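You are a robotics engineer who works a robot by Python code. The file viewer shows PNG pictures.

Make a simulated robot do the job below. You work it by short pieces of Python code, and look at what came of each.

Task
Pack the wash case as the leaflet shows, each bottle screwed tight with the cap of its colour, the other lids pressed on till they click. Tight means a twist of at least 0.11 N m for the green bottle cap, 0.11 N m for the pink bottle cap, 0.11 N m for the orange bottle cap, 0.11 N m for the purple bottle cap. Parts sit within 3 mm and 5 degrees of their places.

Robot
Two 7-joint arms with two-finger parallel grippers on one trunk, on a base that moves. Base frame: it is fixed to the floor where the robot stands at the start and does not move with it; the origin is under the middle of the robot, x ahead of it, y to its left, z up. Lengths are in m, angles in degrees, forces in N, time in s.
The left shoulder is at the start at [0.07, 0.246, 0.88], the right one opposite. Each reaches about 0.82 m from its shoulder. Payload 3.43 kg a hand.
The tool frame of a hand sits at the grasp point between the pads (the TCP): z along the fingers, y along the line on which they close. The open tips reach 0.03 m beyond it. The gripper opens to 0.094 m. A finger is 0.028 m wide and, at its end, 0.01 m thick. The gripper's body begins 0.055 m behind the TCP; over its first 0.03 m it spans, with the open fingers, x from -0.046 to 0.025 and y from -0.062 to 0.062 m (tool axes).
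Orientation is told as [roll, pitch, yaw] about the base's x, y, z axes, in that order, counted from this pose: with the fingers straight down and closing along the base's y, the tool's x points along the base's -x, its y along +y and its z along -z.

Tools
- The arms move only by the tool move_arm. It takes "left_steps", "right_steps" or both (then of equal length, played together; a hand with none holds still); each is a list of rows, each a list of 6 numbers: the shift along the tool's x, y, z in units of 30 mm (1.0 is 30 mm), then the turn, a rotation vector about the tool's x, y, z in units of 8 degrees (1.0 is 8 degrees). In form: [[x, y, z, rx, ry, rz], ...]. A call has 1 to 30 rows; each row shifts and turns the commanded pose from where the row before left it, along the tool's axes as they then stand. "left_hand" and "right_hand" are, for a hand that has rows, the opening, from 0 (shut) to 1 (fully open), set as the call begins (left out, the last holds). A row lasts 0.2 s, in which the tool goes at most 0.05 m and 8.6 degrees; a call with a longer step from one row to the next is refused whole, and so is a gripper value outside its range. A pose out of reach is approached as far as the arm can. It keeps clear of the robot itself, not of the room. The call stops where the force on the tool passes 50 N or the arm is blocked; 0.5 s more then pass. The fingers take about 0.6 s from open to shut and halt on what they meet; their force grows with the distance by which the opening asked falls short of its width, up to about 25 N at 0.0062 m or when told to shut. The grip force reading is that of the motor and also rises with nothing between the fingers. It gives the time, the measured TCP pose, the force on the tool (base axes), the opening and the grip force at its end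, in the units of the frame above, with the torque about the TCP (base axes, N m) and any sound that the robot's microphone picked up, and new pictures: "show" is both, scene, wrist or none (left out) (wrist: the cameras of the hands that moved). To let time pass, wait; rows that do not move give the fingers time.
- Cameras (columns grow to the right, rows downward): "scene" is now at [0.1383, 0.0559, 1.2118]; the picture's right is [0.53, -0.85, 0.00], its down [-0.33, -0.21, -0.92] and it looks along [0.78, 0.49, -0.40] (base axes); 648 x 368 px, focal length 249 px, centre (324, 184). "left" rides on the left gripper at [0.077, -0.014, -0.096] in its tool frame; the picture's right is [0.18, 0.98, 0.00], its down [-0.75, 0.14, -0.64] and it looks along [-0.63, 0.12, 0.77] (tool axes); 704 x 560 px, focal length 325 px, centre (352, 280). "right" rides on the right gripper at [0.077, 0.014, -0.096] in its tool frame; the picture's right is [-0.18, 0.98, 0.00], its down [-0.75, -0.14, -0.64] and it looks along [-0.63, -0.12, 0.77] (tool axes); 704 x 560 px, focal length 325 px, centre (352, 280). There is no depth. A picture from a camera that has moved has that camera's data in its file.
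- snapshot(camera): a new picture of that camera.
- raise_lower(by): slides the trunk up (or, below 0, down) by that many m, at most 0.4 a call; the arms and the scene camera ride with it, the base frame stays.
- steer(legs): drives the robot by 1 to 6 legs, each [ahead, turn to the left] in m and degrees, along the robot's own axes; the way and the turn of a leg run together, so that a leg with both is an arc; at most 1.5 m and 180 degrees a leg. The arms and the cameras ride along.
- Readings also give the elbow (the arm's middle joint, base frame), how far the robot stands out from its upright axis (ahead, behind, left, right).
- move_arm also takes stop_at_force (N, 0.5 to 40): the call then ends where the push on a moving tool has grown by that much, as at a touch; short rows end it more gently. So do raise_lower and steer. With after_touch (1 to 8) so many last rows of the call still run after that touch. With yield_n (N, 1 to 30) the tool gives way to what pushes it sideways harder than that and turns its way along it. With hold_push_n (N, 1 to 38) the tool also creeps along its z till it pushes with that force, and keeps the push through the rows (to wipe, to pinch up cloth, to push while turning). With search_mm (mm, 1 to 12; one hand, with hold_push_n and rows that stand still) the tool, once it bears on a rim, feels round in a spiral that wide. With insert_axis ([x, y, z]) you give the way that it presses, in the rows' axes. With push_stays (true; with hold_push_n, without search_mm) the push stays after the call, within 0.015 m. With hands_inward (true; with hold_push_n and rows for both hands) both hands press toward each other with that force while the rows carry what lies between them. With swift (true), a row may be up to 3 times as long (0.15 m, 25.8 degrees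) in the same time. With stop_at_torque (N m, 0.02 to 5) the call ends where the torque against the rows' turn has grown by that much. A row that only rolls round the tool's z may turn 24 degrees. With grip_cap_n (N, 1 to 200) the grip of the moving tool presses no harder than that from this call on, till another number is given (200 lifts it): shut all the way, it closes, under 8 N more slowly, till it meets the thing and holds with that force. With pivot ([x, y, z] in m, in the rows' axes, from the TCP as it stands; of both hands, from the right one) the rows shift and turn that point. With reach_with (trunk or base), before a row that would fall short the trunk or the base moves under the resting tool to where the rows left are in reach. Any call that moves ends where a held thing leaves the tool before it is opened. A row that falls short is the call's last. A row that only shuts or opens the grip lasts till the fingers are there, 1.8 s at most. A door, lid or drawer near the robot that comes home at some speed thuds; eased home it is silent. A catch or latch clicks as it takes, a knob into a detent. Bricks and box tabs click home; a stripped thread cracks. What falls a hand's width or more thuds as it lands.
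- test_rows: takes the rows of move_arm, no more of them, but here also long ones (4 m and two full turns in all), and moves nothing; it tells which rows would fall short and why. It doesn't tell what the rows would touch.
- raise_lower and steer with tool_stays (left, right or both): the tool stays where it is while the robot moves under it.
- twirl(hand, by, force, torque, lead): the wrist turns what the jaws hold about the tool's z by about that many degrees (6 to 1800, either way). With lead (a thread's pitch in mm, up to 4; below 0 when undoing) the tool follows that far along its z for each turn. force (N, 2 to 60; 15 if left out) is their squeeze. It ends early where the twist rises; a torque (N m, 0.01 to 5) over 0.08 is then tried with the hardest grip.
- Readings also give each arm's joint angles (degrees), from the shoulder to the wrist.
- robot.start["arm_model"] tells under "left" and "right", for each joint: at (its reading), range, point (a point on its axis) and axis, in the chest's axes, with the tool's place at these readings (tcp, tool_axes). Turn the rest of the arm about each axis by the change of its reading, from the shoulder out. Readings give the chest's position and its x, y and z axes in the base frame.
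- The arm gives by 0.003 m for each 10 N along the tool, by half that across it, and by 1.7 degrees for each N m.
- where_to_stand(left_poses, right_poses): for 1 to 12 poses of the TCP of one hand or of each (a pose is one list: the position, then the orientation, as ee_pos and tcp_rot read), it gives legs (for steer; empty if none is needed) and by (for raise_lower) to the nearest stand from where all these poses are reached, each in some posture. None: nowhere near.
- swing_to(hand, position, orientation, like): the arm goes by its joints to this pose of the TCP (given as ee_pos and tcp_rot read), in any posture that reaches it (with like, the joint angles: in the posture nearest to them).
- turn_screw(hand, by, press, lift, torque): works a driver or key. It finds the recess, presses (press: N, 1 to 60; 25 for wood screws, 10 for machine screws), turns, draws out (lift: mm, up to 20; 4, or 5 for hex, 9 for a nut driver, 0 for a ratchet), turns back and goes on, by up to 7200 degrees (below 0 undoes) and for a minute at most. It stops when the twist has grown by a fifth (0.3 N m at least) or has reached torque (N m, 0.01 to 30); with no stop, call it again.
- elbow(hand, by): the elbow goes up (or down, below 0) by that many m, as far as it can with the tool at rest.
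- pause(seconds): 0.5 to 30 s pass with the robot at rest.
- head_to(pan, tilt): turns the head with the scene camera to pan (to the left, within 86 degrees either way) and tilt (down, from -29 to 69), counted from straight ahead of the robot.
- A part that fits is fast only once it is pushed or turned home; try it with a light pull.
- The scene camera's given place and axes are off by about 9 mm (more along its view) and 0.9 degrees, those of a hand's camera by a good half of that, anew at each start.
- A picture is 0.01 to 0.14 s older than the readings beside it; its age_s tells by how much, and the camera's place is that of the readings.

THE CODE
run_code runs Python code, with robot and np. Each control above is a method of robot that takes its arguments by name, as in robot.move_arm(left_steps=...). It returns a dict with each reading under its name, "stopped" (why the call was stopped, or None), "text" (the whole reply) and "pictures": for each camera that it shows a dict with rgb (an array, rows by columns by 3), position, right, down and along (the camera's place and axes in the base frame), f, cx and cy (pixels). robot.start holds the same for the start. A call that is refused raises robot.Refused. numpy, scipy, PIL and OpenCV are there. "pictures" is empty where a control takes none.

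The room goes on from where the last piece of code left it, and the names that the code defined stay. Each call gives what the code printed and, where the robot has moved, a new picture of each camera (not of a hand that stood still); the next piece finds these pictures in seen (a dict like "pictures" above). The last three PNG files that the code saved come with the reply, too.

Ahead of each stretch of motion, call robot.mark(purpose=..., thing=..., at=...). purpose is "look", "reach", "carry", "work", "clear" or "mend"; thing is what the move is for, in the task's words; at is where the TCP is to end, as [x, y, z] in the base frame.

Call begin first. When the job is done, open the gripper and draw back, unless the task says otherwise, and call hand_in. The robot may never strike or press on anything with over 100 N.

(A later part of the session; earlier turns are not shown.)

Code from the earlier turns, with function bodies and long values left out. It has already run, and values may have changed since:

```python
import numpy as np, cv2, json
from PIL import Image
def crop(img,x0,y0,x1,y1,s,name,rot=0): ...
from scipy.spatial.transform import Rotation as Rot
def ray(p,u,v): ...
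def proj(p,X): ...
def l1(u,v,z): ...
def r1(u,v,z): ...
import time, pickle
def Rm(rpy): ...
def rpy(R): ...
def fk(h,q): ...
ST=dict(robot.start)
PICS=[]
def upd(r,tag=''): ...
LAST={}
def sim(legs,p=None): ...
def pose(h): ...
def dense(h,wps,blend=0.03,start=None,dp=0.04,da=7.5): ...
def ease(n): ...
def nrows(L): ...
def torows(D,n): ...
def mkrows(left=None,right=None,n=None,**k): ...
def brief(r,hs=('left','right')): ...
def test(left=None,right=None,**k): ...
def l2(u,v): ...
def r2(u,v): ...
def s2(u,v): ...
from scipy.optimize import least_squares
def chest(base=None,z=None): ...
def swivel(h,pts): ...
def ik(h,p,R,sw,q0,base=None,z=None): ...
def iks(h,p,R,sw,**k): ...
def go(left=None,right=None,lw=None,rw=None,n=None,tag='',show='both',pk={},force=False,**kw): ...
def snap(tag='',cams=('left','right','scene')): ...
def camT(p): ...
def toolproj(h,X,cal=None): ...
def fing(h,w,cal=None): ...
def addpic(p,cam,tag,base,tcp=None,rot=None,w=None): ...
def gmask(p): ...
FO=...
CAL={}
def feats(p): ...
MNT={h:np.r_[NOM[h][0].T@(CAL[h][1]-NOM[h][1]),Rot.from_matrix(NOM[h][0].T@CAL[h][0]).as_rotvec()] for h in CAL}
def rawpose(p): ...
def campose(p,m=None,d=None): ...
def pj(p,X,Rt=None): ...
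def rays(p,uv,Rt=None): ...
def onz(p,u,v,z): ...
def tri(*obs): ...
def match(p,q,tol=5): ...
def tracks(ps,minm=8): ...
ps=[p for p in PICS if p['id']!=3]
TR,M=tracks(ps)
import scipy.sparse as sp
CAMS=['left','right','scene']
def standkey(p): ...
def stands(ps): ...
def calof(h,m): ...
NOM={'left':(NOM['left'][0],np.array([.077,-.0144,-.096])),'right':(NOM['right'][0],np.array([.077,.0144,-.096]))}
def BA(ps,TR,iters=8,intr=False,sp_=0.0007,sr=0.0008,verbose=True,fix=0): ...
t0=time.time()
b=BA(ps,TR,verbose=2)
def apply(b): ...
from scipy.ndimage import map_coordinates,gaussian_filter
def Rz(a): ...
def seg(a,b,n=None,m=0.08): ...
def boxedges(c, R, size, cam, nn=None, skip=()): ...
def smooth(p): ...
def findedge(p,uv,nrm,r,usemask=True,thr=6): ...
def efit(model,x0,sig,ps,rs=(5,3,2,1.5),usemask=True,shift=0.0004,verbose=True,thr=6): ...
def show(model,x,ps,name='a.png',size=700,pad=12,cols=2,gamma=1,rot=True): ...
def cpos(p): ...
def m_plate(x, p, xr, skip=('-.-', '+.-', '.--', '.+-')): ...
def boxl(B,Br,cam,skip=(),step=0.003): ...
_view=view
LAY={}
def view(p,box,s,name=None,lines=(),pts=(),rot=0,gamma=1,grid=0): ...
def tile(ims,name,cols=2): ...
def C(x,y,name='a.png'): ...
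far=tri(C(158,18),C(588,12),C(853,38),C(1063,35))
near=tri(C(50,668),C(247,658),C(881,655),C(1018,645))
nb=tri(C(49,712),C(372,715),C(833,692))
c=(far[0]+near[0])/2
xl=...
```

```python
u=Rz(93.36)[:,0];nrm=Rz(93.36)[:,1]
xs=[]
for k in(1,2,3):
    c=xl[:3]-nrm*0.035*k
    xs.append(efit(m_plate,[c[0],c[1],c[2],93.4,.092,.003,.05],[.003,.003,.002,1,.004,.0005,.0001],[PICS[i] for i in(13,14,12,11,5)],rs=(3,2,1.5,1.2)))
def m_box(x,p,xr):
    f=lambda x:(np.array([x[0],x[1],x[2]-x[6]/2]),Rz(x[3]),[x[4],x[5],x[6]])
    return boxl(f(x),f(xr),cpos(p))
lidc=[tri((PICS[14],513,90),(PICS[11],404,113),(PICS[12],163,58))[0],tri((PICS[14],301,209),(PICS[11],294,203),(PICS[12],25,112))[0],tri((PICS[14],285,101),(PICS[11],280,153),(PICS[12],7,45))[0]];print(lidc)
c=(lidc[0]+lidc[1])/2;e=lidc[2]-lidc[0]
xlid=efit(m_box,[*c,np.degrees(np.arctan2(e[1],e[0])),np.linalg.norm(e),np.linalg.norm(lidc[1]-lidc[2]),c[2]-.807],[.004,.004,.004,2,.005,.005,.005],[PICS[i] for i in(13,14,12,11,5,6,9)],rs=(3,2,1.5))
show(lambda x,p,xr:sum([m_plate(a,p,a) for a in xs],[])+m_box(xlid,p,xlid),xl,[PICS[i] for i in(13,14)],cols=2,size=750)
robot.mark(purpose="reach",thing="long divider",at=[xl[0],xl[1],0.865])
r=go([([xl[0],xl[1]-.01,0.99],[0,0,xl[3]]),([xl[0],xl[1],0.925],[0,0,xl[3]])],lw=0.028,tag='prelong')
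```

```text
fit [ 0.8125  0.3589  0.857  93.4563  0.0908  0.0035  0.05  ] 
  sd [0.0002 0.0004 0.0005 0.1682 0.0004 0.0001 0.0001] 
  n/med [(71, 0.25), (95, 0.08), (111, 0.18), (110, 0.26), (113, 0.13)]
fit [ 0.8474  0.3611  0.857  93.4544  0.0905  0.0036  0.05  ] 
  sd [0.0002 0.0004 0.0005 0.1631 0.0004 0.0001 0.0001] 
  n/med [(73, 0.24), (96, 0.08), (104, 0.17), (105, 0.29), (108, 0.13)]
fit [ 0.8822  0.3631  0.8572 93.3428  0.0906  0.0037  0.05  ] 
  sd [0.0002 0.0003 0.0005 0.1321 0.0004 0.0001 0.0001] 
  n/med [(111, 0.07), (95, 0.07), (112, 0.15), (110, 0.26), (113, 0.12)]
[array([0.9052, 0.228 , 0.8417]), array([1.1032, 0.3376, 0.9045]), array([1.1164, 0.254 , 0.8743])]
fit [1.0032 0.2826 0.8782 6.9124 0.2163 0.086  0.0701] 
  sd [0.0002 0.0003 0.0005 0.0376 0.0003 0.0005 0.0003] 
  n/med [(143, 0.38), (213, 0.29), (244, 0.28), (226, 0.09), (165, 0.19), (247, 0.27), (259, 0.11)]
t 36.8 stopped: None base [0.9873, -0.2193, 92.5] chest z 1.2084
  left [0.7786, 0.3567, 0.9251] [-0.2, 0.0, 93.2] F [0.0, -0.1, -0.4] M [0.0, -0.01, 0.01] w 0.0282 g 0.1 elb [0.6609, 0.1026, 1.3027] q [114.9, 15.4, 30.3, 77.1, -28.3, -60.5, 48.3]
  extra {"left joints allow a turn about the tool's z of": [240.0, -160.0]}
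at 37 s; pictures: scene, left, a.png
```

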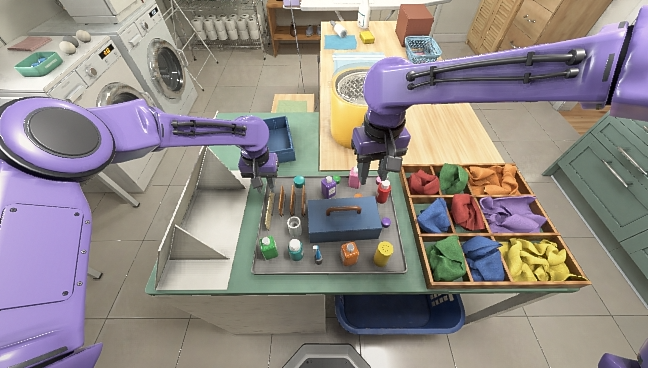

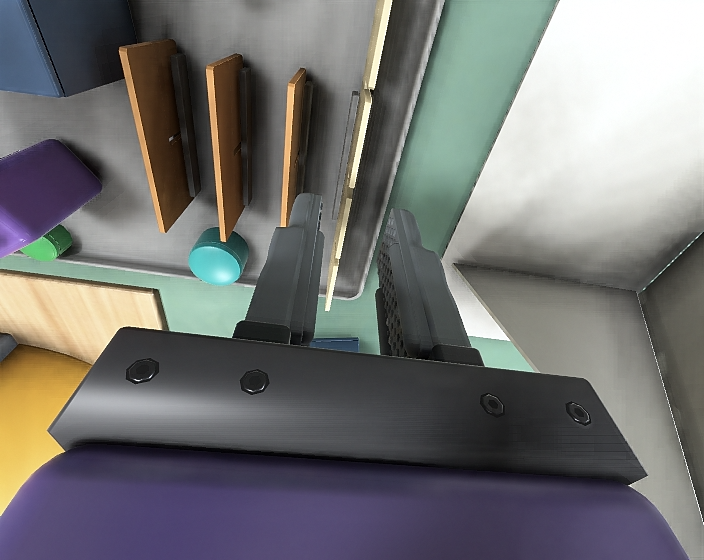

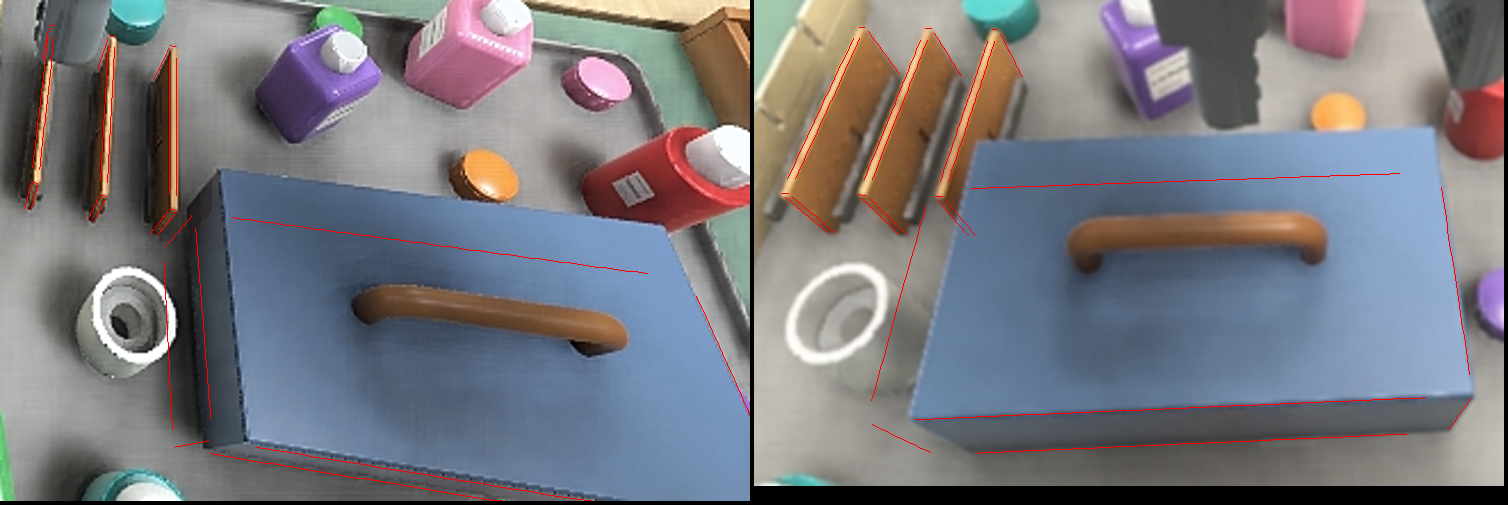

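```python
P=LAST['left']
A=tri(C(219,169),C(976,142))[0];B=tri(C(664,226),C(1434,128))[0];D=tri(C(246,440),C(910,418))[0];print(A,B,D)
c=(B+D)/2;e=B-A
xlid=efit(m_box,[*c,np.degrees(np.arctan2(e[1],e[0])),np.linalg.norm(e),np.linalg.norm(A-D),c[2]-.807],[.004,.004,.004,2,.005,.005,.005],[PICS[i] for i in(13,14,12,11,5,6,9)],rs=(3,2,1.5))
U=[pj(P,l) for a in xs+[xl] for l in m_plate(a,P,a)]+[pj(P,l) for l in m_box(xlid,P,xlid)]
view(P,(40,0,440,330),3.5,'a.png',U)
```

```text
[0.9016 0.3362 0.8771] [1.104 0.361 0.876] [0.9149 0.2302 0.8754]
fit [1.0091 0.2954 0.8763 6.8868 0.2036 0.1076 0.0707] 
  sd [0.0002 0.0002 0.0005 0.0319 0.0002 0.0001 0.0003] 
  n/med [(290, 0.23), (299, 0.22), (365, 0.24), (314, 0.15), (292, 0.19), (366, 0.22), (374, 0.16)]
at 37 s; pictures: a.png
```

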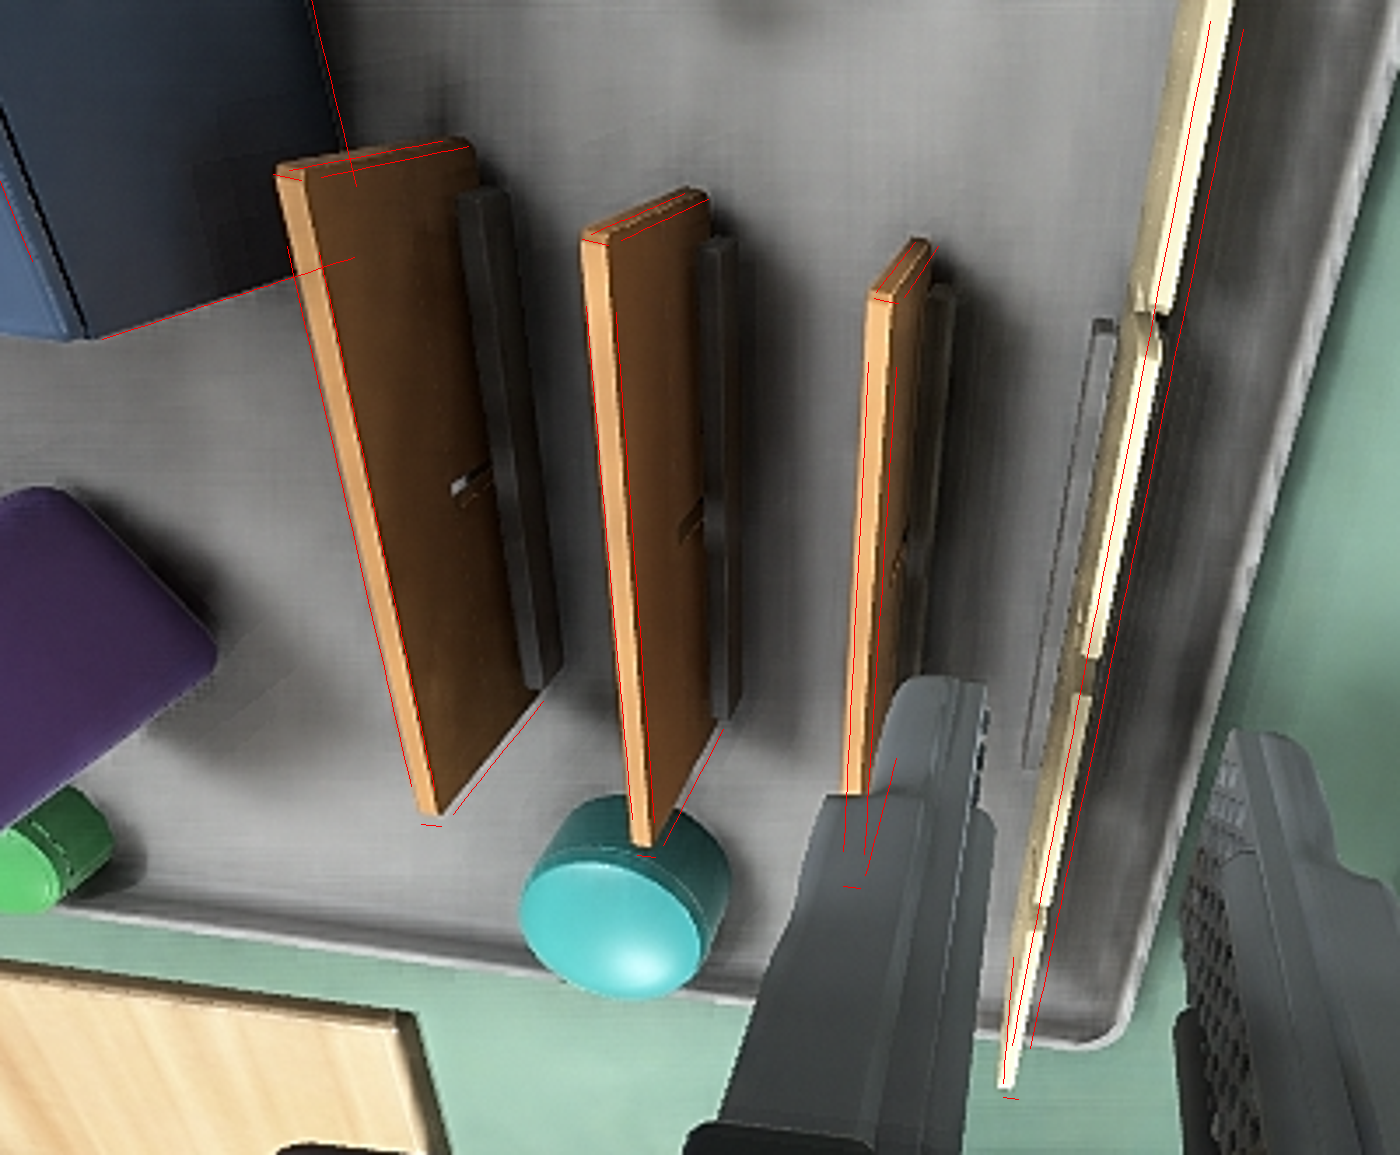

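```python
PP=[P]+[PICS[i] for i in(13,14,12,11)]
for k in range(3): xs[k]=efit(m_plate,xs[k]+[0,-.001,0,0,0,0,0],[.002,.002,.002,1,.003,.0005,.001],PP,rs=(3,2,1.5,1.2),shift=.0006)
xl=efit(m_plate,xl+[.001,-.001,0,0,0,0,0],[.002,.002,.002,1,.003,.0005,.001],PP,rs=(3,2,1.5,1.2),shift=.0006)
xl1=efit(m_plate,xl,[.002,.002,.0002,.3,.0002,.0005,.0001],[P],rs=(3,2,1.5,1.2),shift=.00001)
print('cam-derived tcp',rawpose(P)[1]-P['R']@NOM['left'][1],P['tcp'])
```

```text
fit [ 0.8129  0.3586  0.8575 93.2889  0.0909  0.0031  0.05  ] 
  sd [0.0003 0.0005 0.0008 0.1327 0.0004 0.0001 0.001 ] 
  n/med [(67, 0.11), (71, 0.18), (99, 0.16), (112, 0.17), (107, 0.35)]
fit [ 0.8477  0.3606  0.857  93.2198  0.0901  0.0031  0.05  ] 
  sd [0.0003 0.0005 0.0007 0.0726 0.0004 0.0001 0.001 ] 
  n/med [(113, 0.13), (75, 0.19), (96, 0.24), (105, 0.24), (105, 0.35)]
fit [ 0.8824  0.3628  0.8568 93.2654  0.0904  0.003   0.05  ] 
  sd [0.0003 0.0004 0.0007 0.0684 0.0004 0.0001 0.001 ] 
  n/med [(111, 0.12), (112, 0.21), (94, 0.25), (111, 0.23), (106, 0.34)]
fit [ 0.7783  0.3565  0.8569 93.2494  0.1868  0.0031  0.0496] 
  sd [0.0003 0.0005 0.0008 0.0275 0.0005 0.     0.001 ] 
  n/med [(138, 0.13), (173, 0.17), (164, 0.27), (170, 0.23), (168, 0.36)]
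fit [ 0.7794  0.3542  0.8569 93.2236  0.1867  0.003   0.0496] 
  sd [0.     0.0005 0.0002 0.0291 0.0002 0.     0.0001] 
  n/med [(140, 0.14)]
cam-derived tcp [0.7786 0.3557 0.9249] [0.7786 0.3567 0.9251]
at 37 s; pictures: none, as the robot has not moved
```

```python
def rawpose(p):
    if '_raw' not in p:
        R,t=camT(p);R=Rot.from_matrix(R).as_matrix()
        if p['cam']!='scene' and p['id']>=19:
            h=p['cam'];R=Rot.from_matrix([R,p['R']@NOM[h][0]]).mean().as_matrix();t=(t+p['tcp']+p['R']@NOM[h][1])/2
        p['_raw']=(R,t)
    return p['_raw']
def still(h,n=1): return {h+'_steps':[[0.]*6]*n}
def grip(h,w=0,tag='',show='wrist',**kw):
    r=upd(robot.move_arm(**still(h),**{h+'_hand':min(1,w/0.094)},show=show,**kw),tag);brief(r,[h]);return r
r=go([([0.7790,0.3558,0.865],[0,0,93.25])],tag='atlong',show='wrist')
r=grip('left',0,'griplong')
robot.mark(purpose="carry",thing="long divider",at=[0.80,0.30,1.17])
r=go([([0.7790,0.3558,0.93],[0,0,93.25])],tag='liftlong',stop_at_force=8)
```

```text
t 38.0 stopped: None base [0.9873, -0.2193, 92.5] chest z 1.2084
  left [0.7785, 0.355, 0.865] [0.2, -0.1, 93.0] F [0.7, 0.6, -0.3] M [-0.01, -0.01, -0.01] w 0.0282 g 0.1 elb [0.6727, 0.1169, 1.2689] q [107.3, 12.7, 28.5, 72.6, -30.3, -54.8, 46.3]
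  extra {"left joints allow a turn about the tool's z of": [240.0, -170.0]}
t 38.6 stopped: None base [0.9873, -0.2193, 92.5] chest z 1.2084
  left [0.7786, 0.3554, 0.8651] [0.2, -0.1, 93.0] F [-0.3, 0.0, 0.4] M [0.04, 0.01, -0.02] w 0.0024 g 24.7 elb [0.6727, 0.1169, 1.2689] q [107.3, 12.6, 28.5, 72.4, -30.3, -54.9, 46.3]
  extra {'left_mean force': [0.23, -0.02, 0.21], 'right_mean force': [-0.09, 0.0, 0.38], "left joints allow a turn about the tool's z of": [240.0, -170.0]}
t 41.6 stopped: None base [0.9873, -0.2193, 92.5] chest z 1.2084
  left [0.7782, 0.3556, 0.9306] [-0.3, 0.0, 93.7] F [0.4, 0.2, -0.8] M [-0.01, 0.01, 0.02] w 0.0024 g 25.0 elb [0.6626, 0.1012, 1.311] q [115.7, 15.3, 30.0, 77.5, -27.6, -60.7, 48.7]
  extra {"left joints allow a turn about the tool's z of": [240.0, -160.0]}
at 42 s; pictures: scene, left
```

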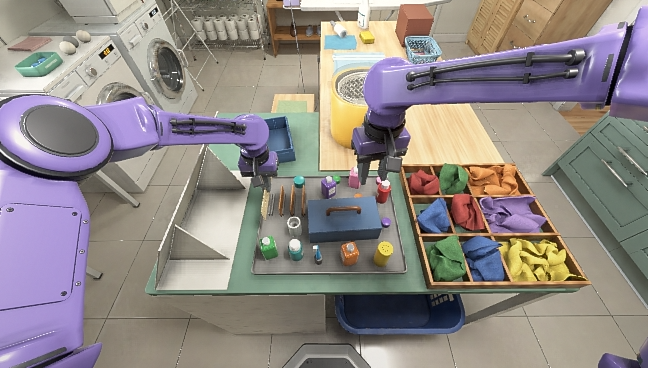

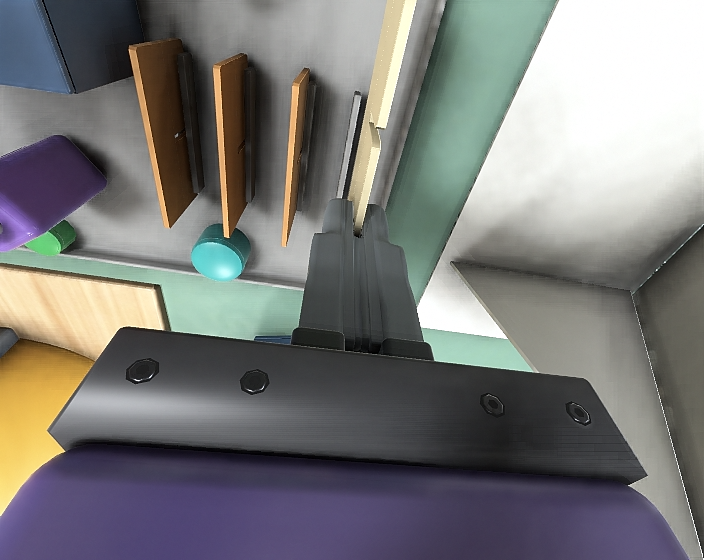

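```python
def rb(x,y,z):
    b=ST['robot x, y, heading'];return Rz(b[2])@[x,y,0]+[b[0],b[1],z]
def hd(): return ST['robot x, y, heading'][2]
r=go([([0.779,0.345,1.02],[0,0,93.25]),(rb(0.44,0.22,1.17),[0,0,hd()])],tag='carry',show='none')
u=Rz(93.27)[:,0];g3=xs[2][:3]+u*0.021;g3[2]=0.865
robot.mark(purpose="reach",thing="short divider",at=list(g3))
r=upd(robot.steer(legs=[[0,14]]),'turn');brief(r)
test(right=[([g3[0]+.02,g3[1]-.015,1.0],[0,0,93.27]),([g3[0],g3[1],.925],),(g3,)])
r=go(right=[([g3[0]+.02,g3[1]-.015,1.0],[0,0,93.27]),([g3[0],g3[1],.925],)],rw=0.026,tag='pres3')
```

```text
t 44.0 stopped: None base [0.9873, -0.2193, 92.5] chest z 1.208
  left [0.748, 0.2134, 1.1697] [0.0, 0.1, 92.1] F [0.6, 0.5, -0.2] M [-0.01, -0.01, 0.05] w 0.0024 g 24.7 elb [0.5872, -0.0697, 1.4422] q [163.4, 32.9, 27.1, 111.5, -13.9, -85.4, 59.9]
  extra {"left joints allow a turn about the tool's z of": [300.0, -120.0]}
t 45.7 stopped: None base [0.9865, -0.2169, 106.4] chest z 1.2098
  left [0.6523, 0.1427, 1.1688] [0.1, 0.1, 105.9] F [0.1, -0.6, -1.0] M [0.02, -0.02, 0.02] w 0.0024 g 25.2 elb [0.5643, -0.1681, 1.4428] q [163.5, 32.8, 27.0, 111.5, -13.8, -85.4, 59.9]
  right [0.9416, 0.2741, 1.1004] [-0.2, -0.3, 118.8] F [0.1, 0.0, -1.0] M [0.0, -0.04, 0.0] w 0.0352 g 0.1 elb [1.2156, 0.1211, 1.4179] q [142.2, 17.4, 40.5, 100.3, -19.3, -75.0, 56.5]
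every row is in reach
t 48.2 stopped: None base [0.9865, -0.2169, 106.4] chest z 1.2088
  right [0.882, 0.3827, 0.9238] [-0.2, 0.0, 93.4] F [1.0, 0.1, 0.7] M [0.03, 0.02, 0.0] w 0.026 g 0.0 elb [1.0971, 0.1829, 1.276] q [108.3, -2.1, 31.5, 59.5, -17.2, -67.2, 65.5]
  extra {"right joints allow a turn about the tool's z of": [130.0, -260.0]}
at 48 s; pictures: scene, right, left
```

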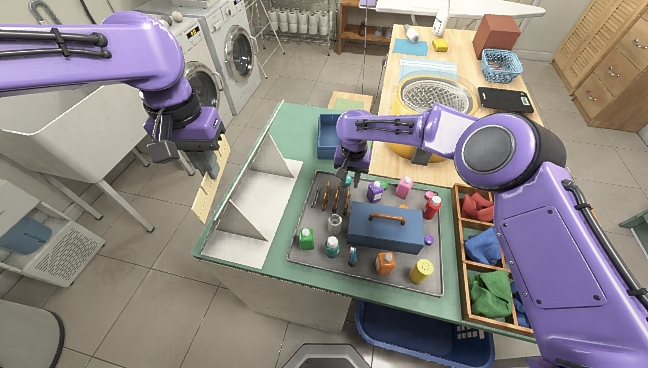

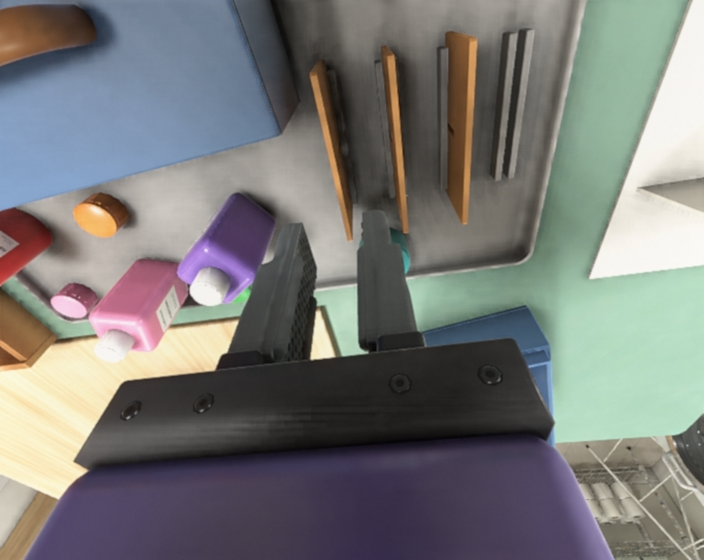

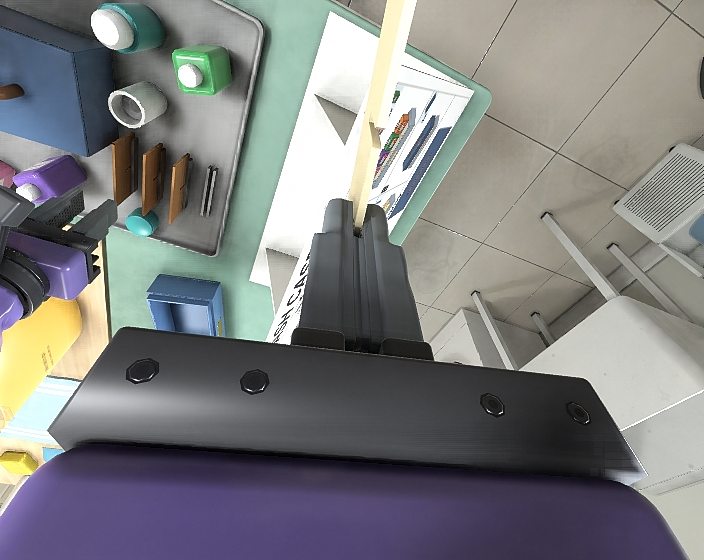

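```python
def tcp_of(p):
    R,t=campose(p,d=p.get('d'));Rc,tc=CAL[p['cam']];Q=R@Rc.T;return t-Q@tc,Q
def pose(h):
    p=LAST.get(h)
    if p is not None and p['t']==ST['time']: return tcp_of(p)
    return np.array(ST[h+'_ee_pos']),Rm(ST[h+'_tcp_rot'])
P=LAST['right'];print(pose('right')[0],rpy(pose('right')[1]))
def m_three(x,p,xr):
    out=[]
    for k in x[4:].astype(int) if False else (0,1,2):
        f=lambda x:np.r_[x[:2]+Rz(x[3])[:2,1]*0.0348*(2-k),x[2],x[3],.0904,.003,.05]
        out+=m_plate(f(x),p,f(xr))
    return out
x3=efit(m_three,xs[2][:4],[.003,.003,.002,1],[P],rs=(4,3,2,1.5),shift=1e-5)
print(xs[2])
show(m_three,x3,[P],size=900)
```

```text
[0.8815 0.3828 0.9241] [-0.2629  0.0358 93.4143]
fit [ 0.882   0.3627  0.8548 93.1694] 
  sd [0.     0.0001 0.0001 0.0416] 
  n/med [(303, 0.23)]
[ 0.8824  0.3628  0.8568 93.2654  0.0904  0.003   0.05  ]
at 48 s; pictures: a.png
```

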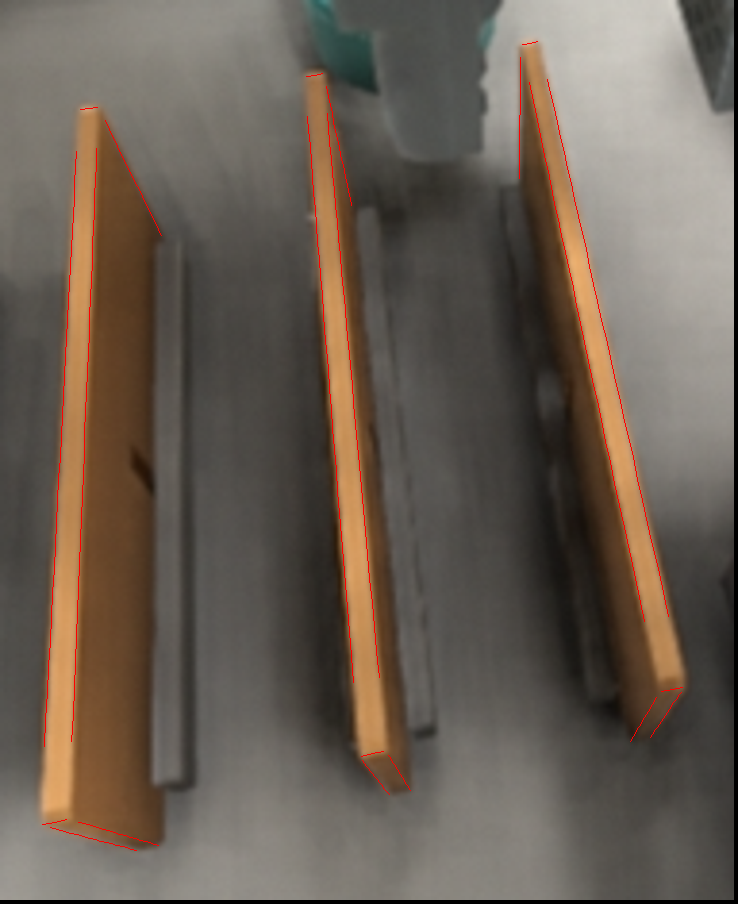

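```python
g3=np.r_[x3[:2]+Rz(93.2)[:2,0]*0.021,0.864]
r=go(right=[(g3,[0,0,93.2])],tag='ats3',show='wrist')
r=grip('right',0,'grips3')
robot.mark(purpose="carry",thing="short divider",at=list(rb(.44,-.2,1.17)))
r=go(right=[(g3+[0,0,.07],),(g3+[.01,-.015,.15],),(rb(.44,-.2,1.17),[0,0,hd()])],tag='carry')
for z in(.25,.3,.35): print('bucket',onz(PICS[2],385,137,z),onz(PICS[16],262,290,z),onz(PICS[0],255,312,z))
print('leg',onz(PICS[2],447,95,0),onz(PICS[16],239,335,0),'cart',onz(PICS[2],340,80,0))
print('sink legs',onz(PICS[4],121,263,0),onz(PICS[4],57,259,0),'washer',onz(PICS[4],162,181,0),onz(PICS[4],188,128,0),'white thing',onz(PICS[4],68,287,0.1),'bin',onz(PICS[5],605,10,0.3))
```

```text
t 49.3 stopped: None base [0.9865, -0.2169, 106.4] chest z 1.2088
  right [0.8805, 0.3848, 0.8636] [0.3, 0.2, 93.4] F [-1.0, -0.5, -0.4] M [0.01, -0.02, -0.02] w 0.026 g 0.0 elb [1.0853, 0.1832, 1.2317] q [99.3, -4.5, 29.4, 52.3, -18.3, -63.2, 62.5]
  extra {"right joints allow a turn about the tool's z of": [130.0, -250.0]}
t 49.9 stopped: None base [0.9865, -0.2169, 106.4] chest z 1.2088
  right [0.8814, 0.3842, 0.8637] [0.2, 0.1, 93.0] F [-0.1, 1.8, -0.1] M [-0.01, -0.03, 0.07] w 0.0021 g 25.2 elb [1.0875, 0.1844, 1.2292] q [99.2, -4.1, 30.1, 52.6, -19.3, -63.3, 63.4]
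  extra {'left_mean force': [-0.49, 0.21, -0.34], 'right_mean force': [0.62, 0.19, 0.7], "right joints allow a turn about the tool's z of": [130.0, -250.0]}
t 52.9 stopped: None base [0.9865, -0.2169, 106.4] chest z 1.2085
  right [1.0557, 0.2617, 1.1703] [0.0, -0.1, 106.7] F [-0.4, -0.3, -0.8] M [-0.01, 0.0, 0.03] w 0.0016 g 25.4 elb [1.3122, 0.0575, 1.4401] q [162.2, 32.6, 29.8, 111.6, -14.0, -85.5, 62.8]
  extra {"right joints allow a turn about the tool's z of": [120.0, -300.0]}
bucket [0.557  0.6109 0.25  ] [0.6372 0.7492 0.25  ] [0.6344 0.7468 0.25  ]
bucket [0.5432 0.6029 0.3   ] [0.6176 0.7219 0.3   ] [0.6088 0.7112 0.3   ]
bucket [0.5295 0.5949 0.35  ] [0.598  0.6945 0.35  ] [0.5832 0.6756 0.35  ]
leg [0.4541 0.8241 0.    ] [0.4576 0.8116 0.    ] cart [0.4781 0.4589 0.    ]
sink legs [-0.3886  0.3044  0.    ] [-0.8032  0.3007  0.    ] washer [-0.4383  0.9447  0.    ] [-0.4913  1.568   0.    ] white thing [-0.5153  0.1268  0.1   ] bin [-0.3103 -0.2229  0.3   ]
at 53 s; pictures: scene, right
```

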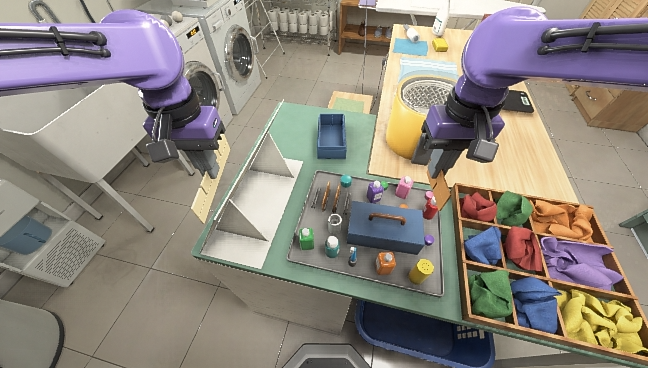

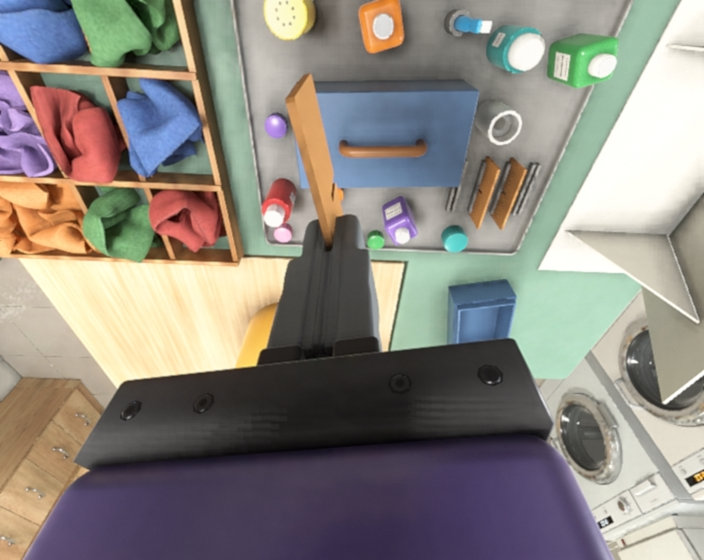

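```python
def solve_legs(tmpl,x0,goal):
    f=lambda x:np.r_[(sim(tmpl(x))[-1]-goal)*[100,100,1],(x-np.array(x0))*1e-3]
    s=least_squares(f,x0);return [[float(a),float(b)] for a,b in tmpl(s.x)]
OBST=np.array([[.48,.06],[.478,.459],[.455,.815],[.53,.6],[.99,.10],[1.05,.065],[1.11,.055],[.7,.075],[.85,.087],[-.38,.30],[-.31,-.22],[-.43,.94]])
def drive(legs,tag=''):
    o=sim(legs);d=np.linalg.norm(o[:,None,:2]-OBST[None],axis=2);print('legs',np.round(legs,3).tolist(),'clear',round(d.min(),3),OBST[d.min(0).argmin()],'ymin',round(o[:,1].min(),3))
    assert d.min()>0.275
    r=upd(robot.steer(legs=legs),tag);brief(r,[]);return r
def to_front(goal=(0.20,0.62,8)):
    h=hd()
    drive(solve_legs(lambda x:[[0,x[0]-h],[x[1],0],[.52,90-x[0]],[x[2],0]],[190,.55,.4],[0.10,0.40,90]),'way')
    h=hd()
    return drive(solve_legs(lambda x:[[x[0],0],[x[1],x[2]]],[.1,.17,-82],goal),'front')
robot.mark(purpose="carry",thing="long divider and short divider",at=[0.62,0.80,1.17])
r=to_front();snap('front')
```

```text
legs [[0.0, 83.6], [0.545, 0.0], [0.52, -100.0], [0.418, 0.0]] clear 0.289 [1.05  0.065] ymin -0.316
t 66.5 stopped: None base [0.1058, 0.3918, 89.7] chest z 1.2095
  extra {'cut short': 'leg 3'}
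legs [[0.121, 0.0], [0.155, -81.7]] clear 0.321 [0.455 0.815] ymin 0.398
t 71.3 stopped: None base [0.2, 0.6183, 8.0] chest z 1.2092
at 71 s; pictures: scene, right, left
```

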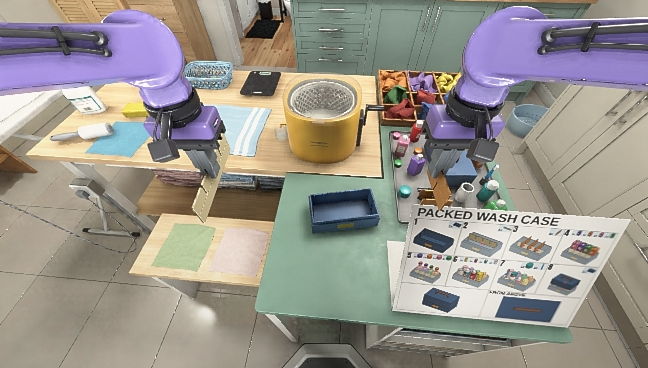

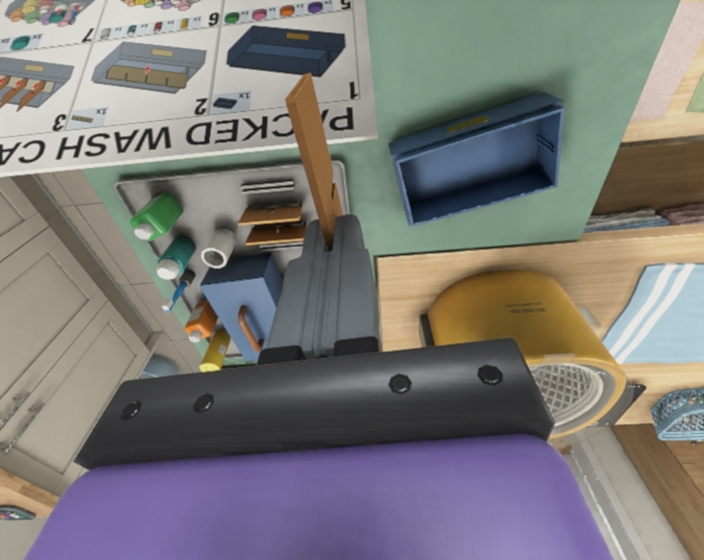

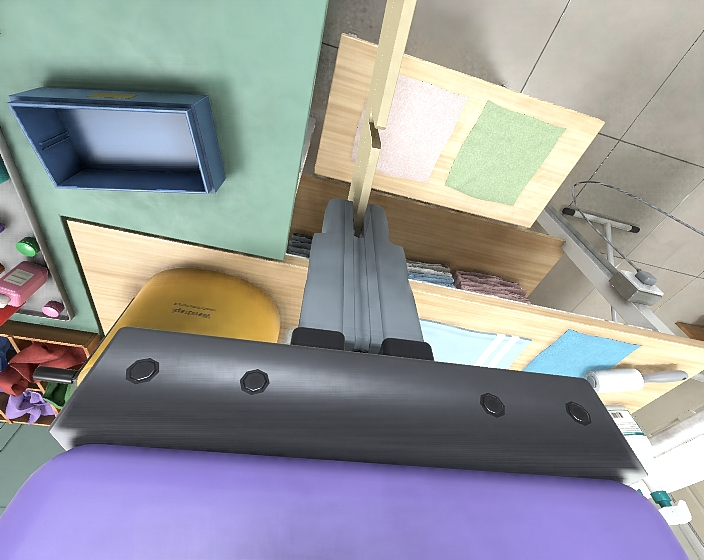

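```python
_upd=upd;LOG=[]
def upd(r,tag=''):
    LOG.append(r.get('text'));return _upd(r,tag)
Lf,Rf,Sf=LAST['left'],LAST['right'],LAST['scene']
tile([view(Lf,(0,75,240,205),6,rot=180,gamma=.7),view(Rf,(380,85,580,235),6,rot=180,gamma=.7)],'a.png',1)
view(Rf,(0,0,380,180),4,'b.png',rot=180)
view(Sf,(385,200,635,335),6,'c.png')
```

```text
at 71 s; pictures: a.png, b.png, c.png
```

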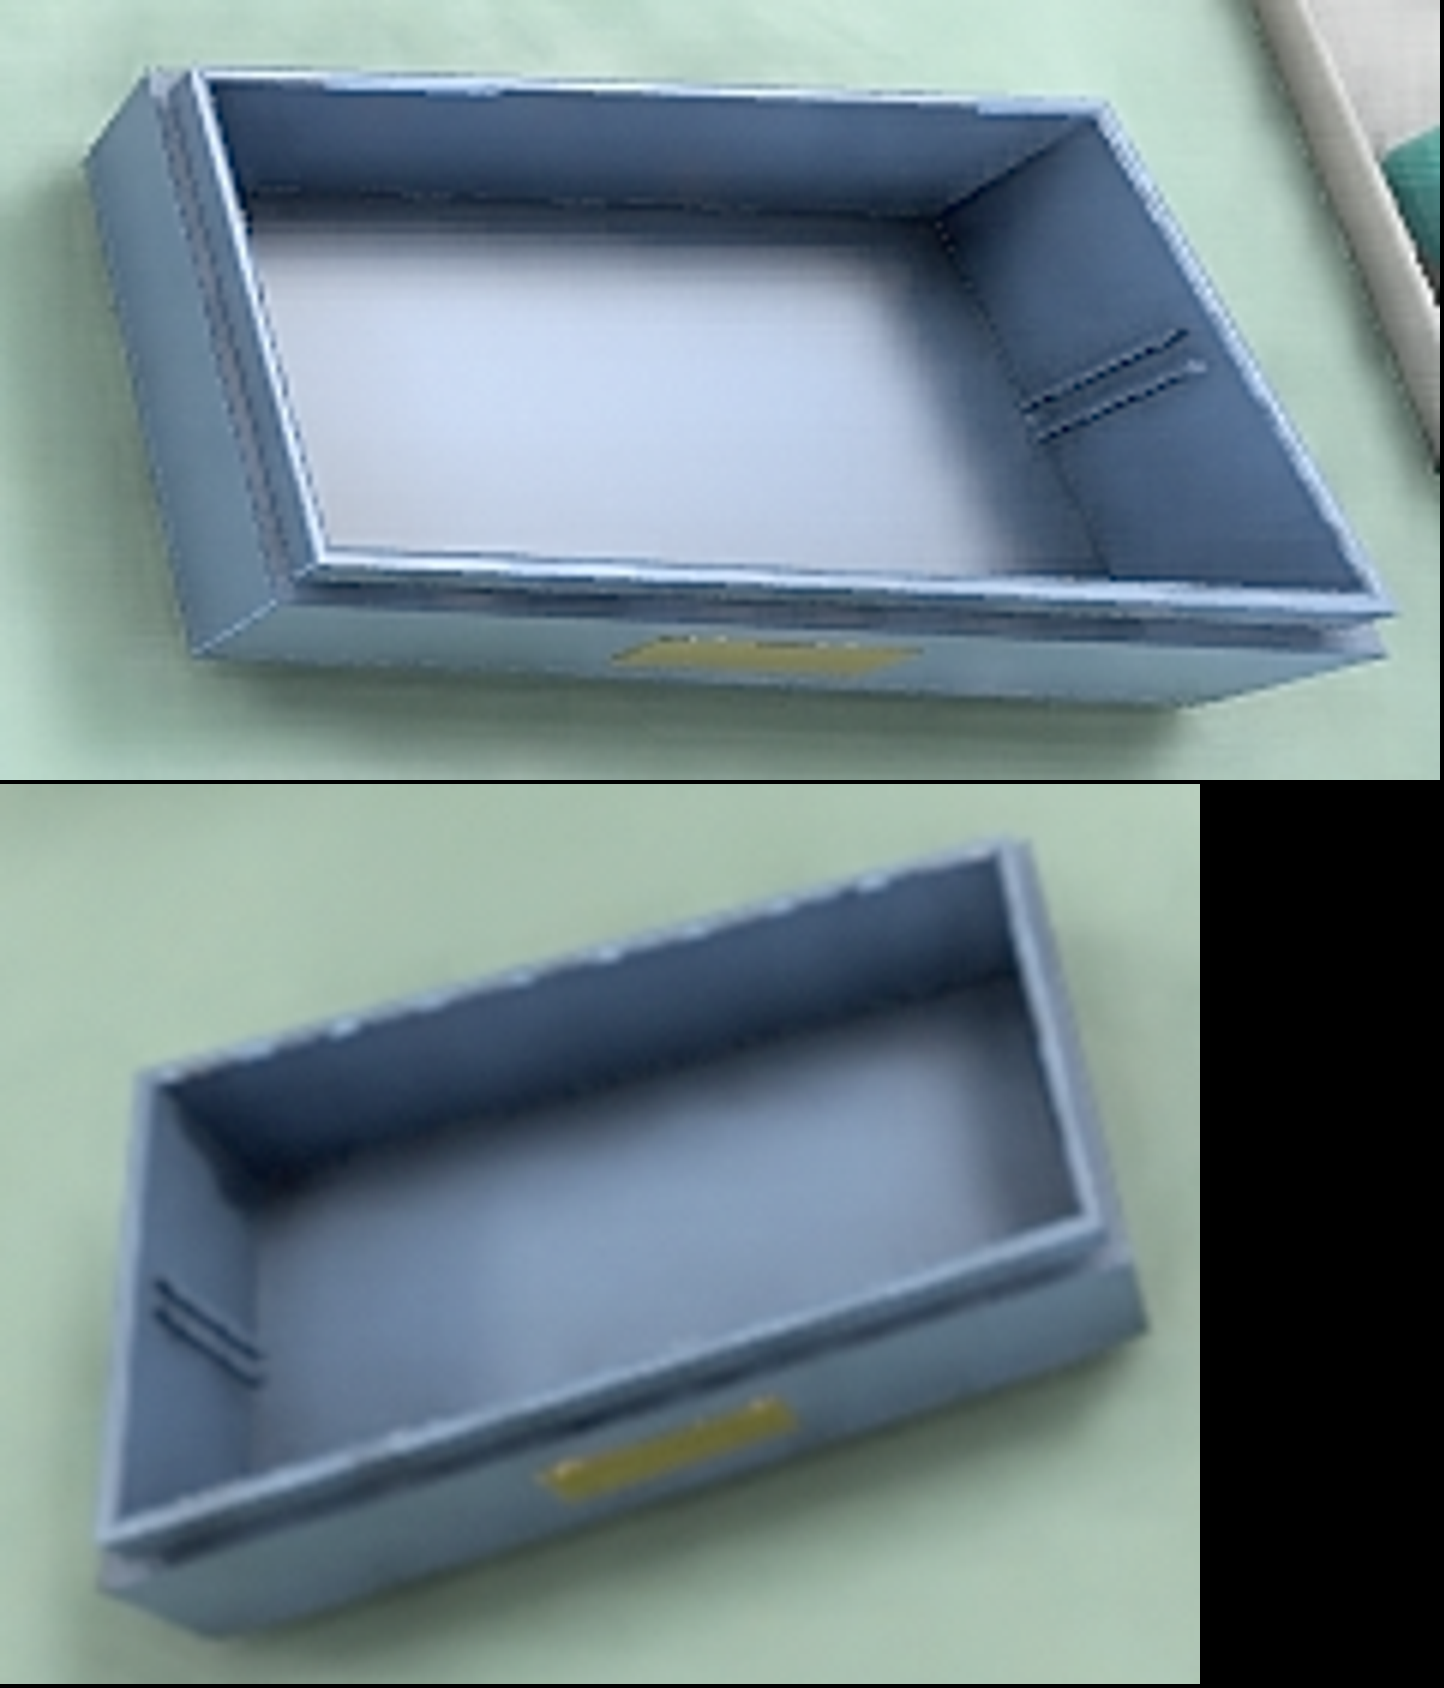

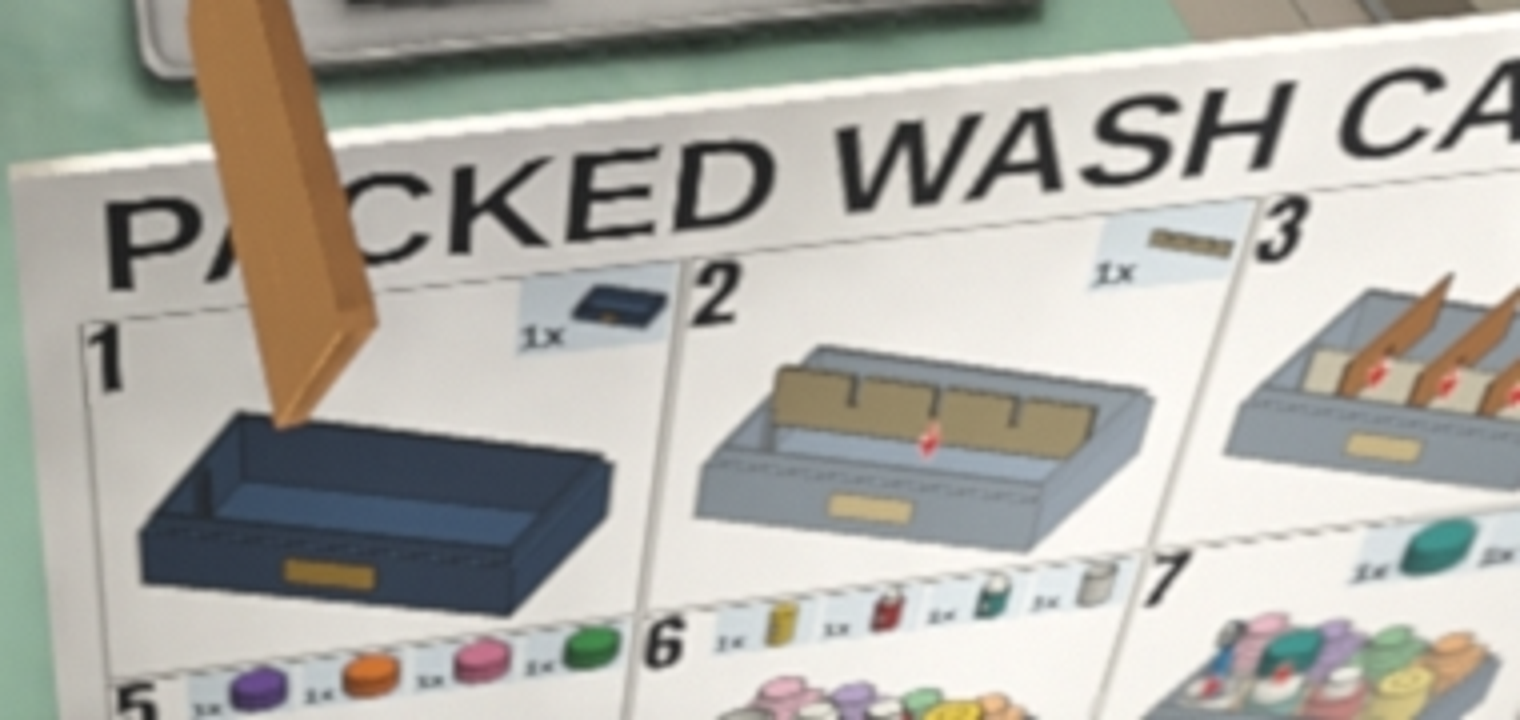

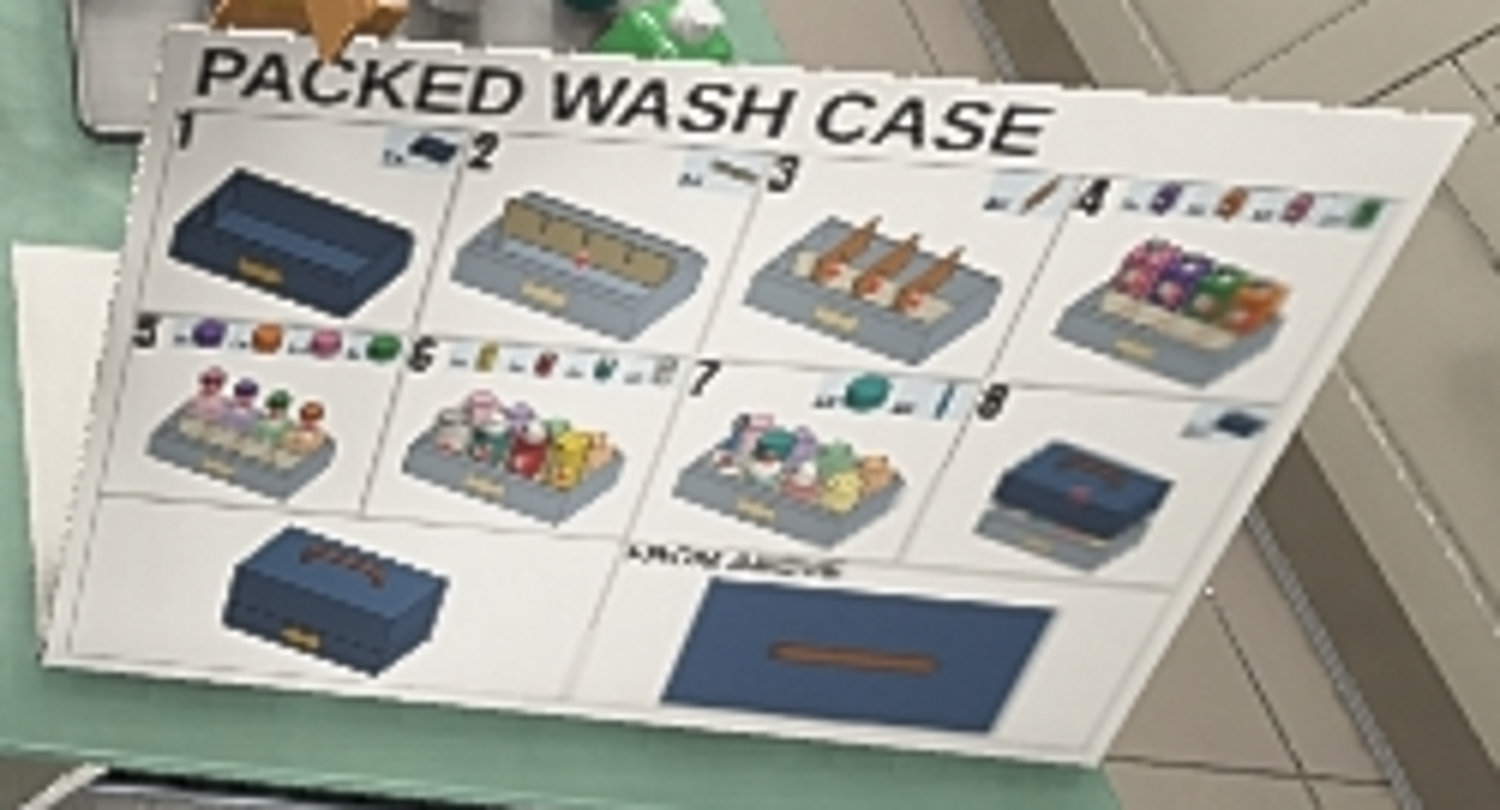

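```python
pk=dict(lipBL=tri(C(192,70),C(140,1072)),lipBR=tri(C(1106,101),C(1010,840)),lipFL=tri(C(308,577),C(98,1545)),lipFR=tri(C(1396,613),C(1103,1226)),ledgeFL=tri(C(280,598),C(98,1587)),ledgeFR=tri(C(1390,657),C(1132,1262)),botFL=tri(C(192,659),C(208,1640)),botFR=tri(C(1188,709),C(1148,1330)))
for k,v in pk.items(): print(k,v)
print('floor corner BR',onz(*C(940,220),0.808))
```

```text
lipBL (array([0.7721, 0.7571, 0.8594]), [[-0.0, 0.3], [-0.0, -0.3]])
lipBR (array([0.825 , 0.5688, 0.8591]), [[0.0, -0.4], [0.0, 0.3]])
lipFL (array([0.6754, 0.7313, 0.8572]), [[-0.0, 1.3], [0.1, -1.3]])
lipFR (array([0.7297, 0.5418, 0.8587]), [[0.0, 0.1], [-0.0, -0.1]])
ledgeFL (array([0.6712, 0.7335, 0.8492]), [[-0.0, -0.0], [-0.0, 0.0]])
ledgeFR (array([0.7259, 0.5365, 0.848 ]), [[-0.0, -0.0], [0.0, 0.0]])
botFL (array([0.6705, 0.7341, 0.8004]), [[-0.0, 0.6], [0.1, -0.6]])
botFR (array([0.7268, 0.5373, 0.7969]), [[0.1, 1.0], [-0.1, -0.9]])
floor corner BR [0.8172 0.5739 0.808 ]
at 71 s; pictures: none, as the robot has not moved
```

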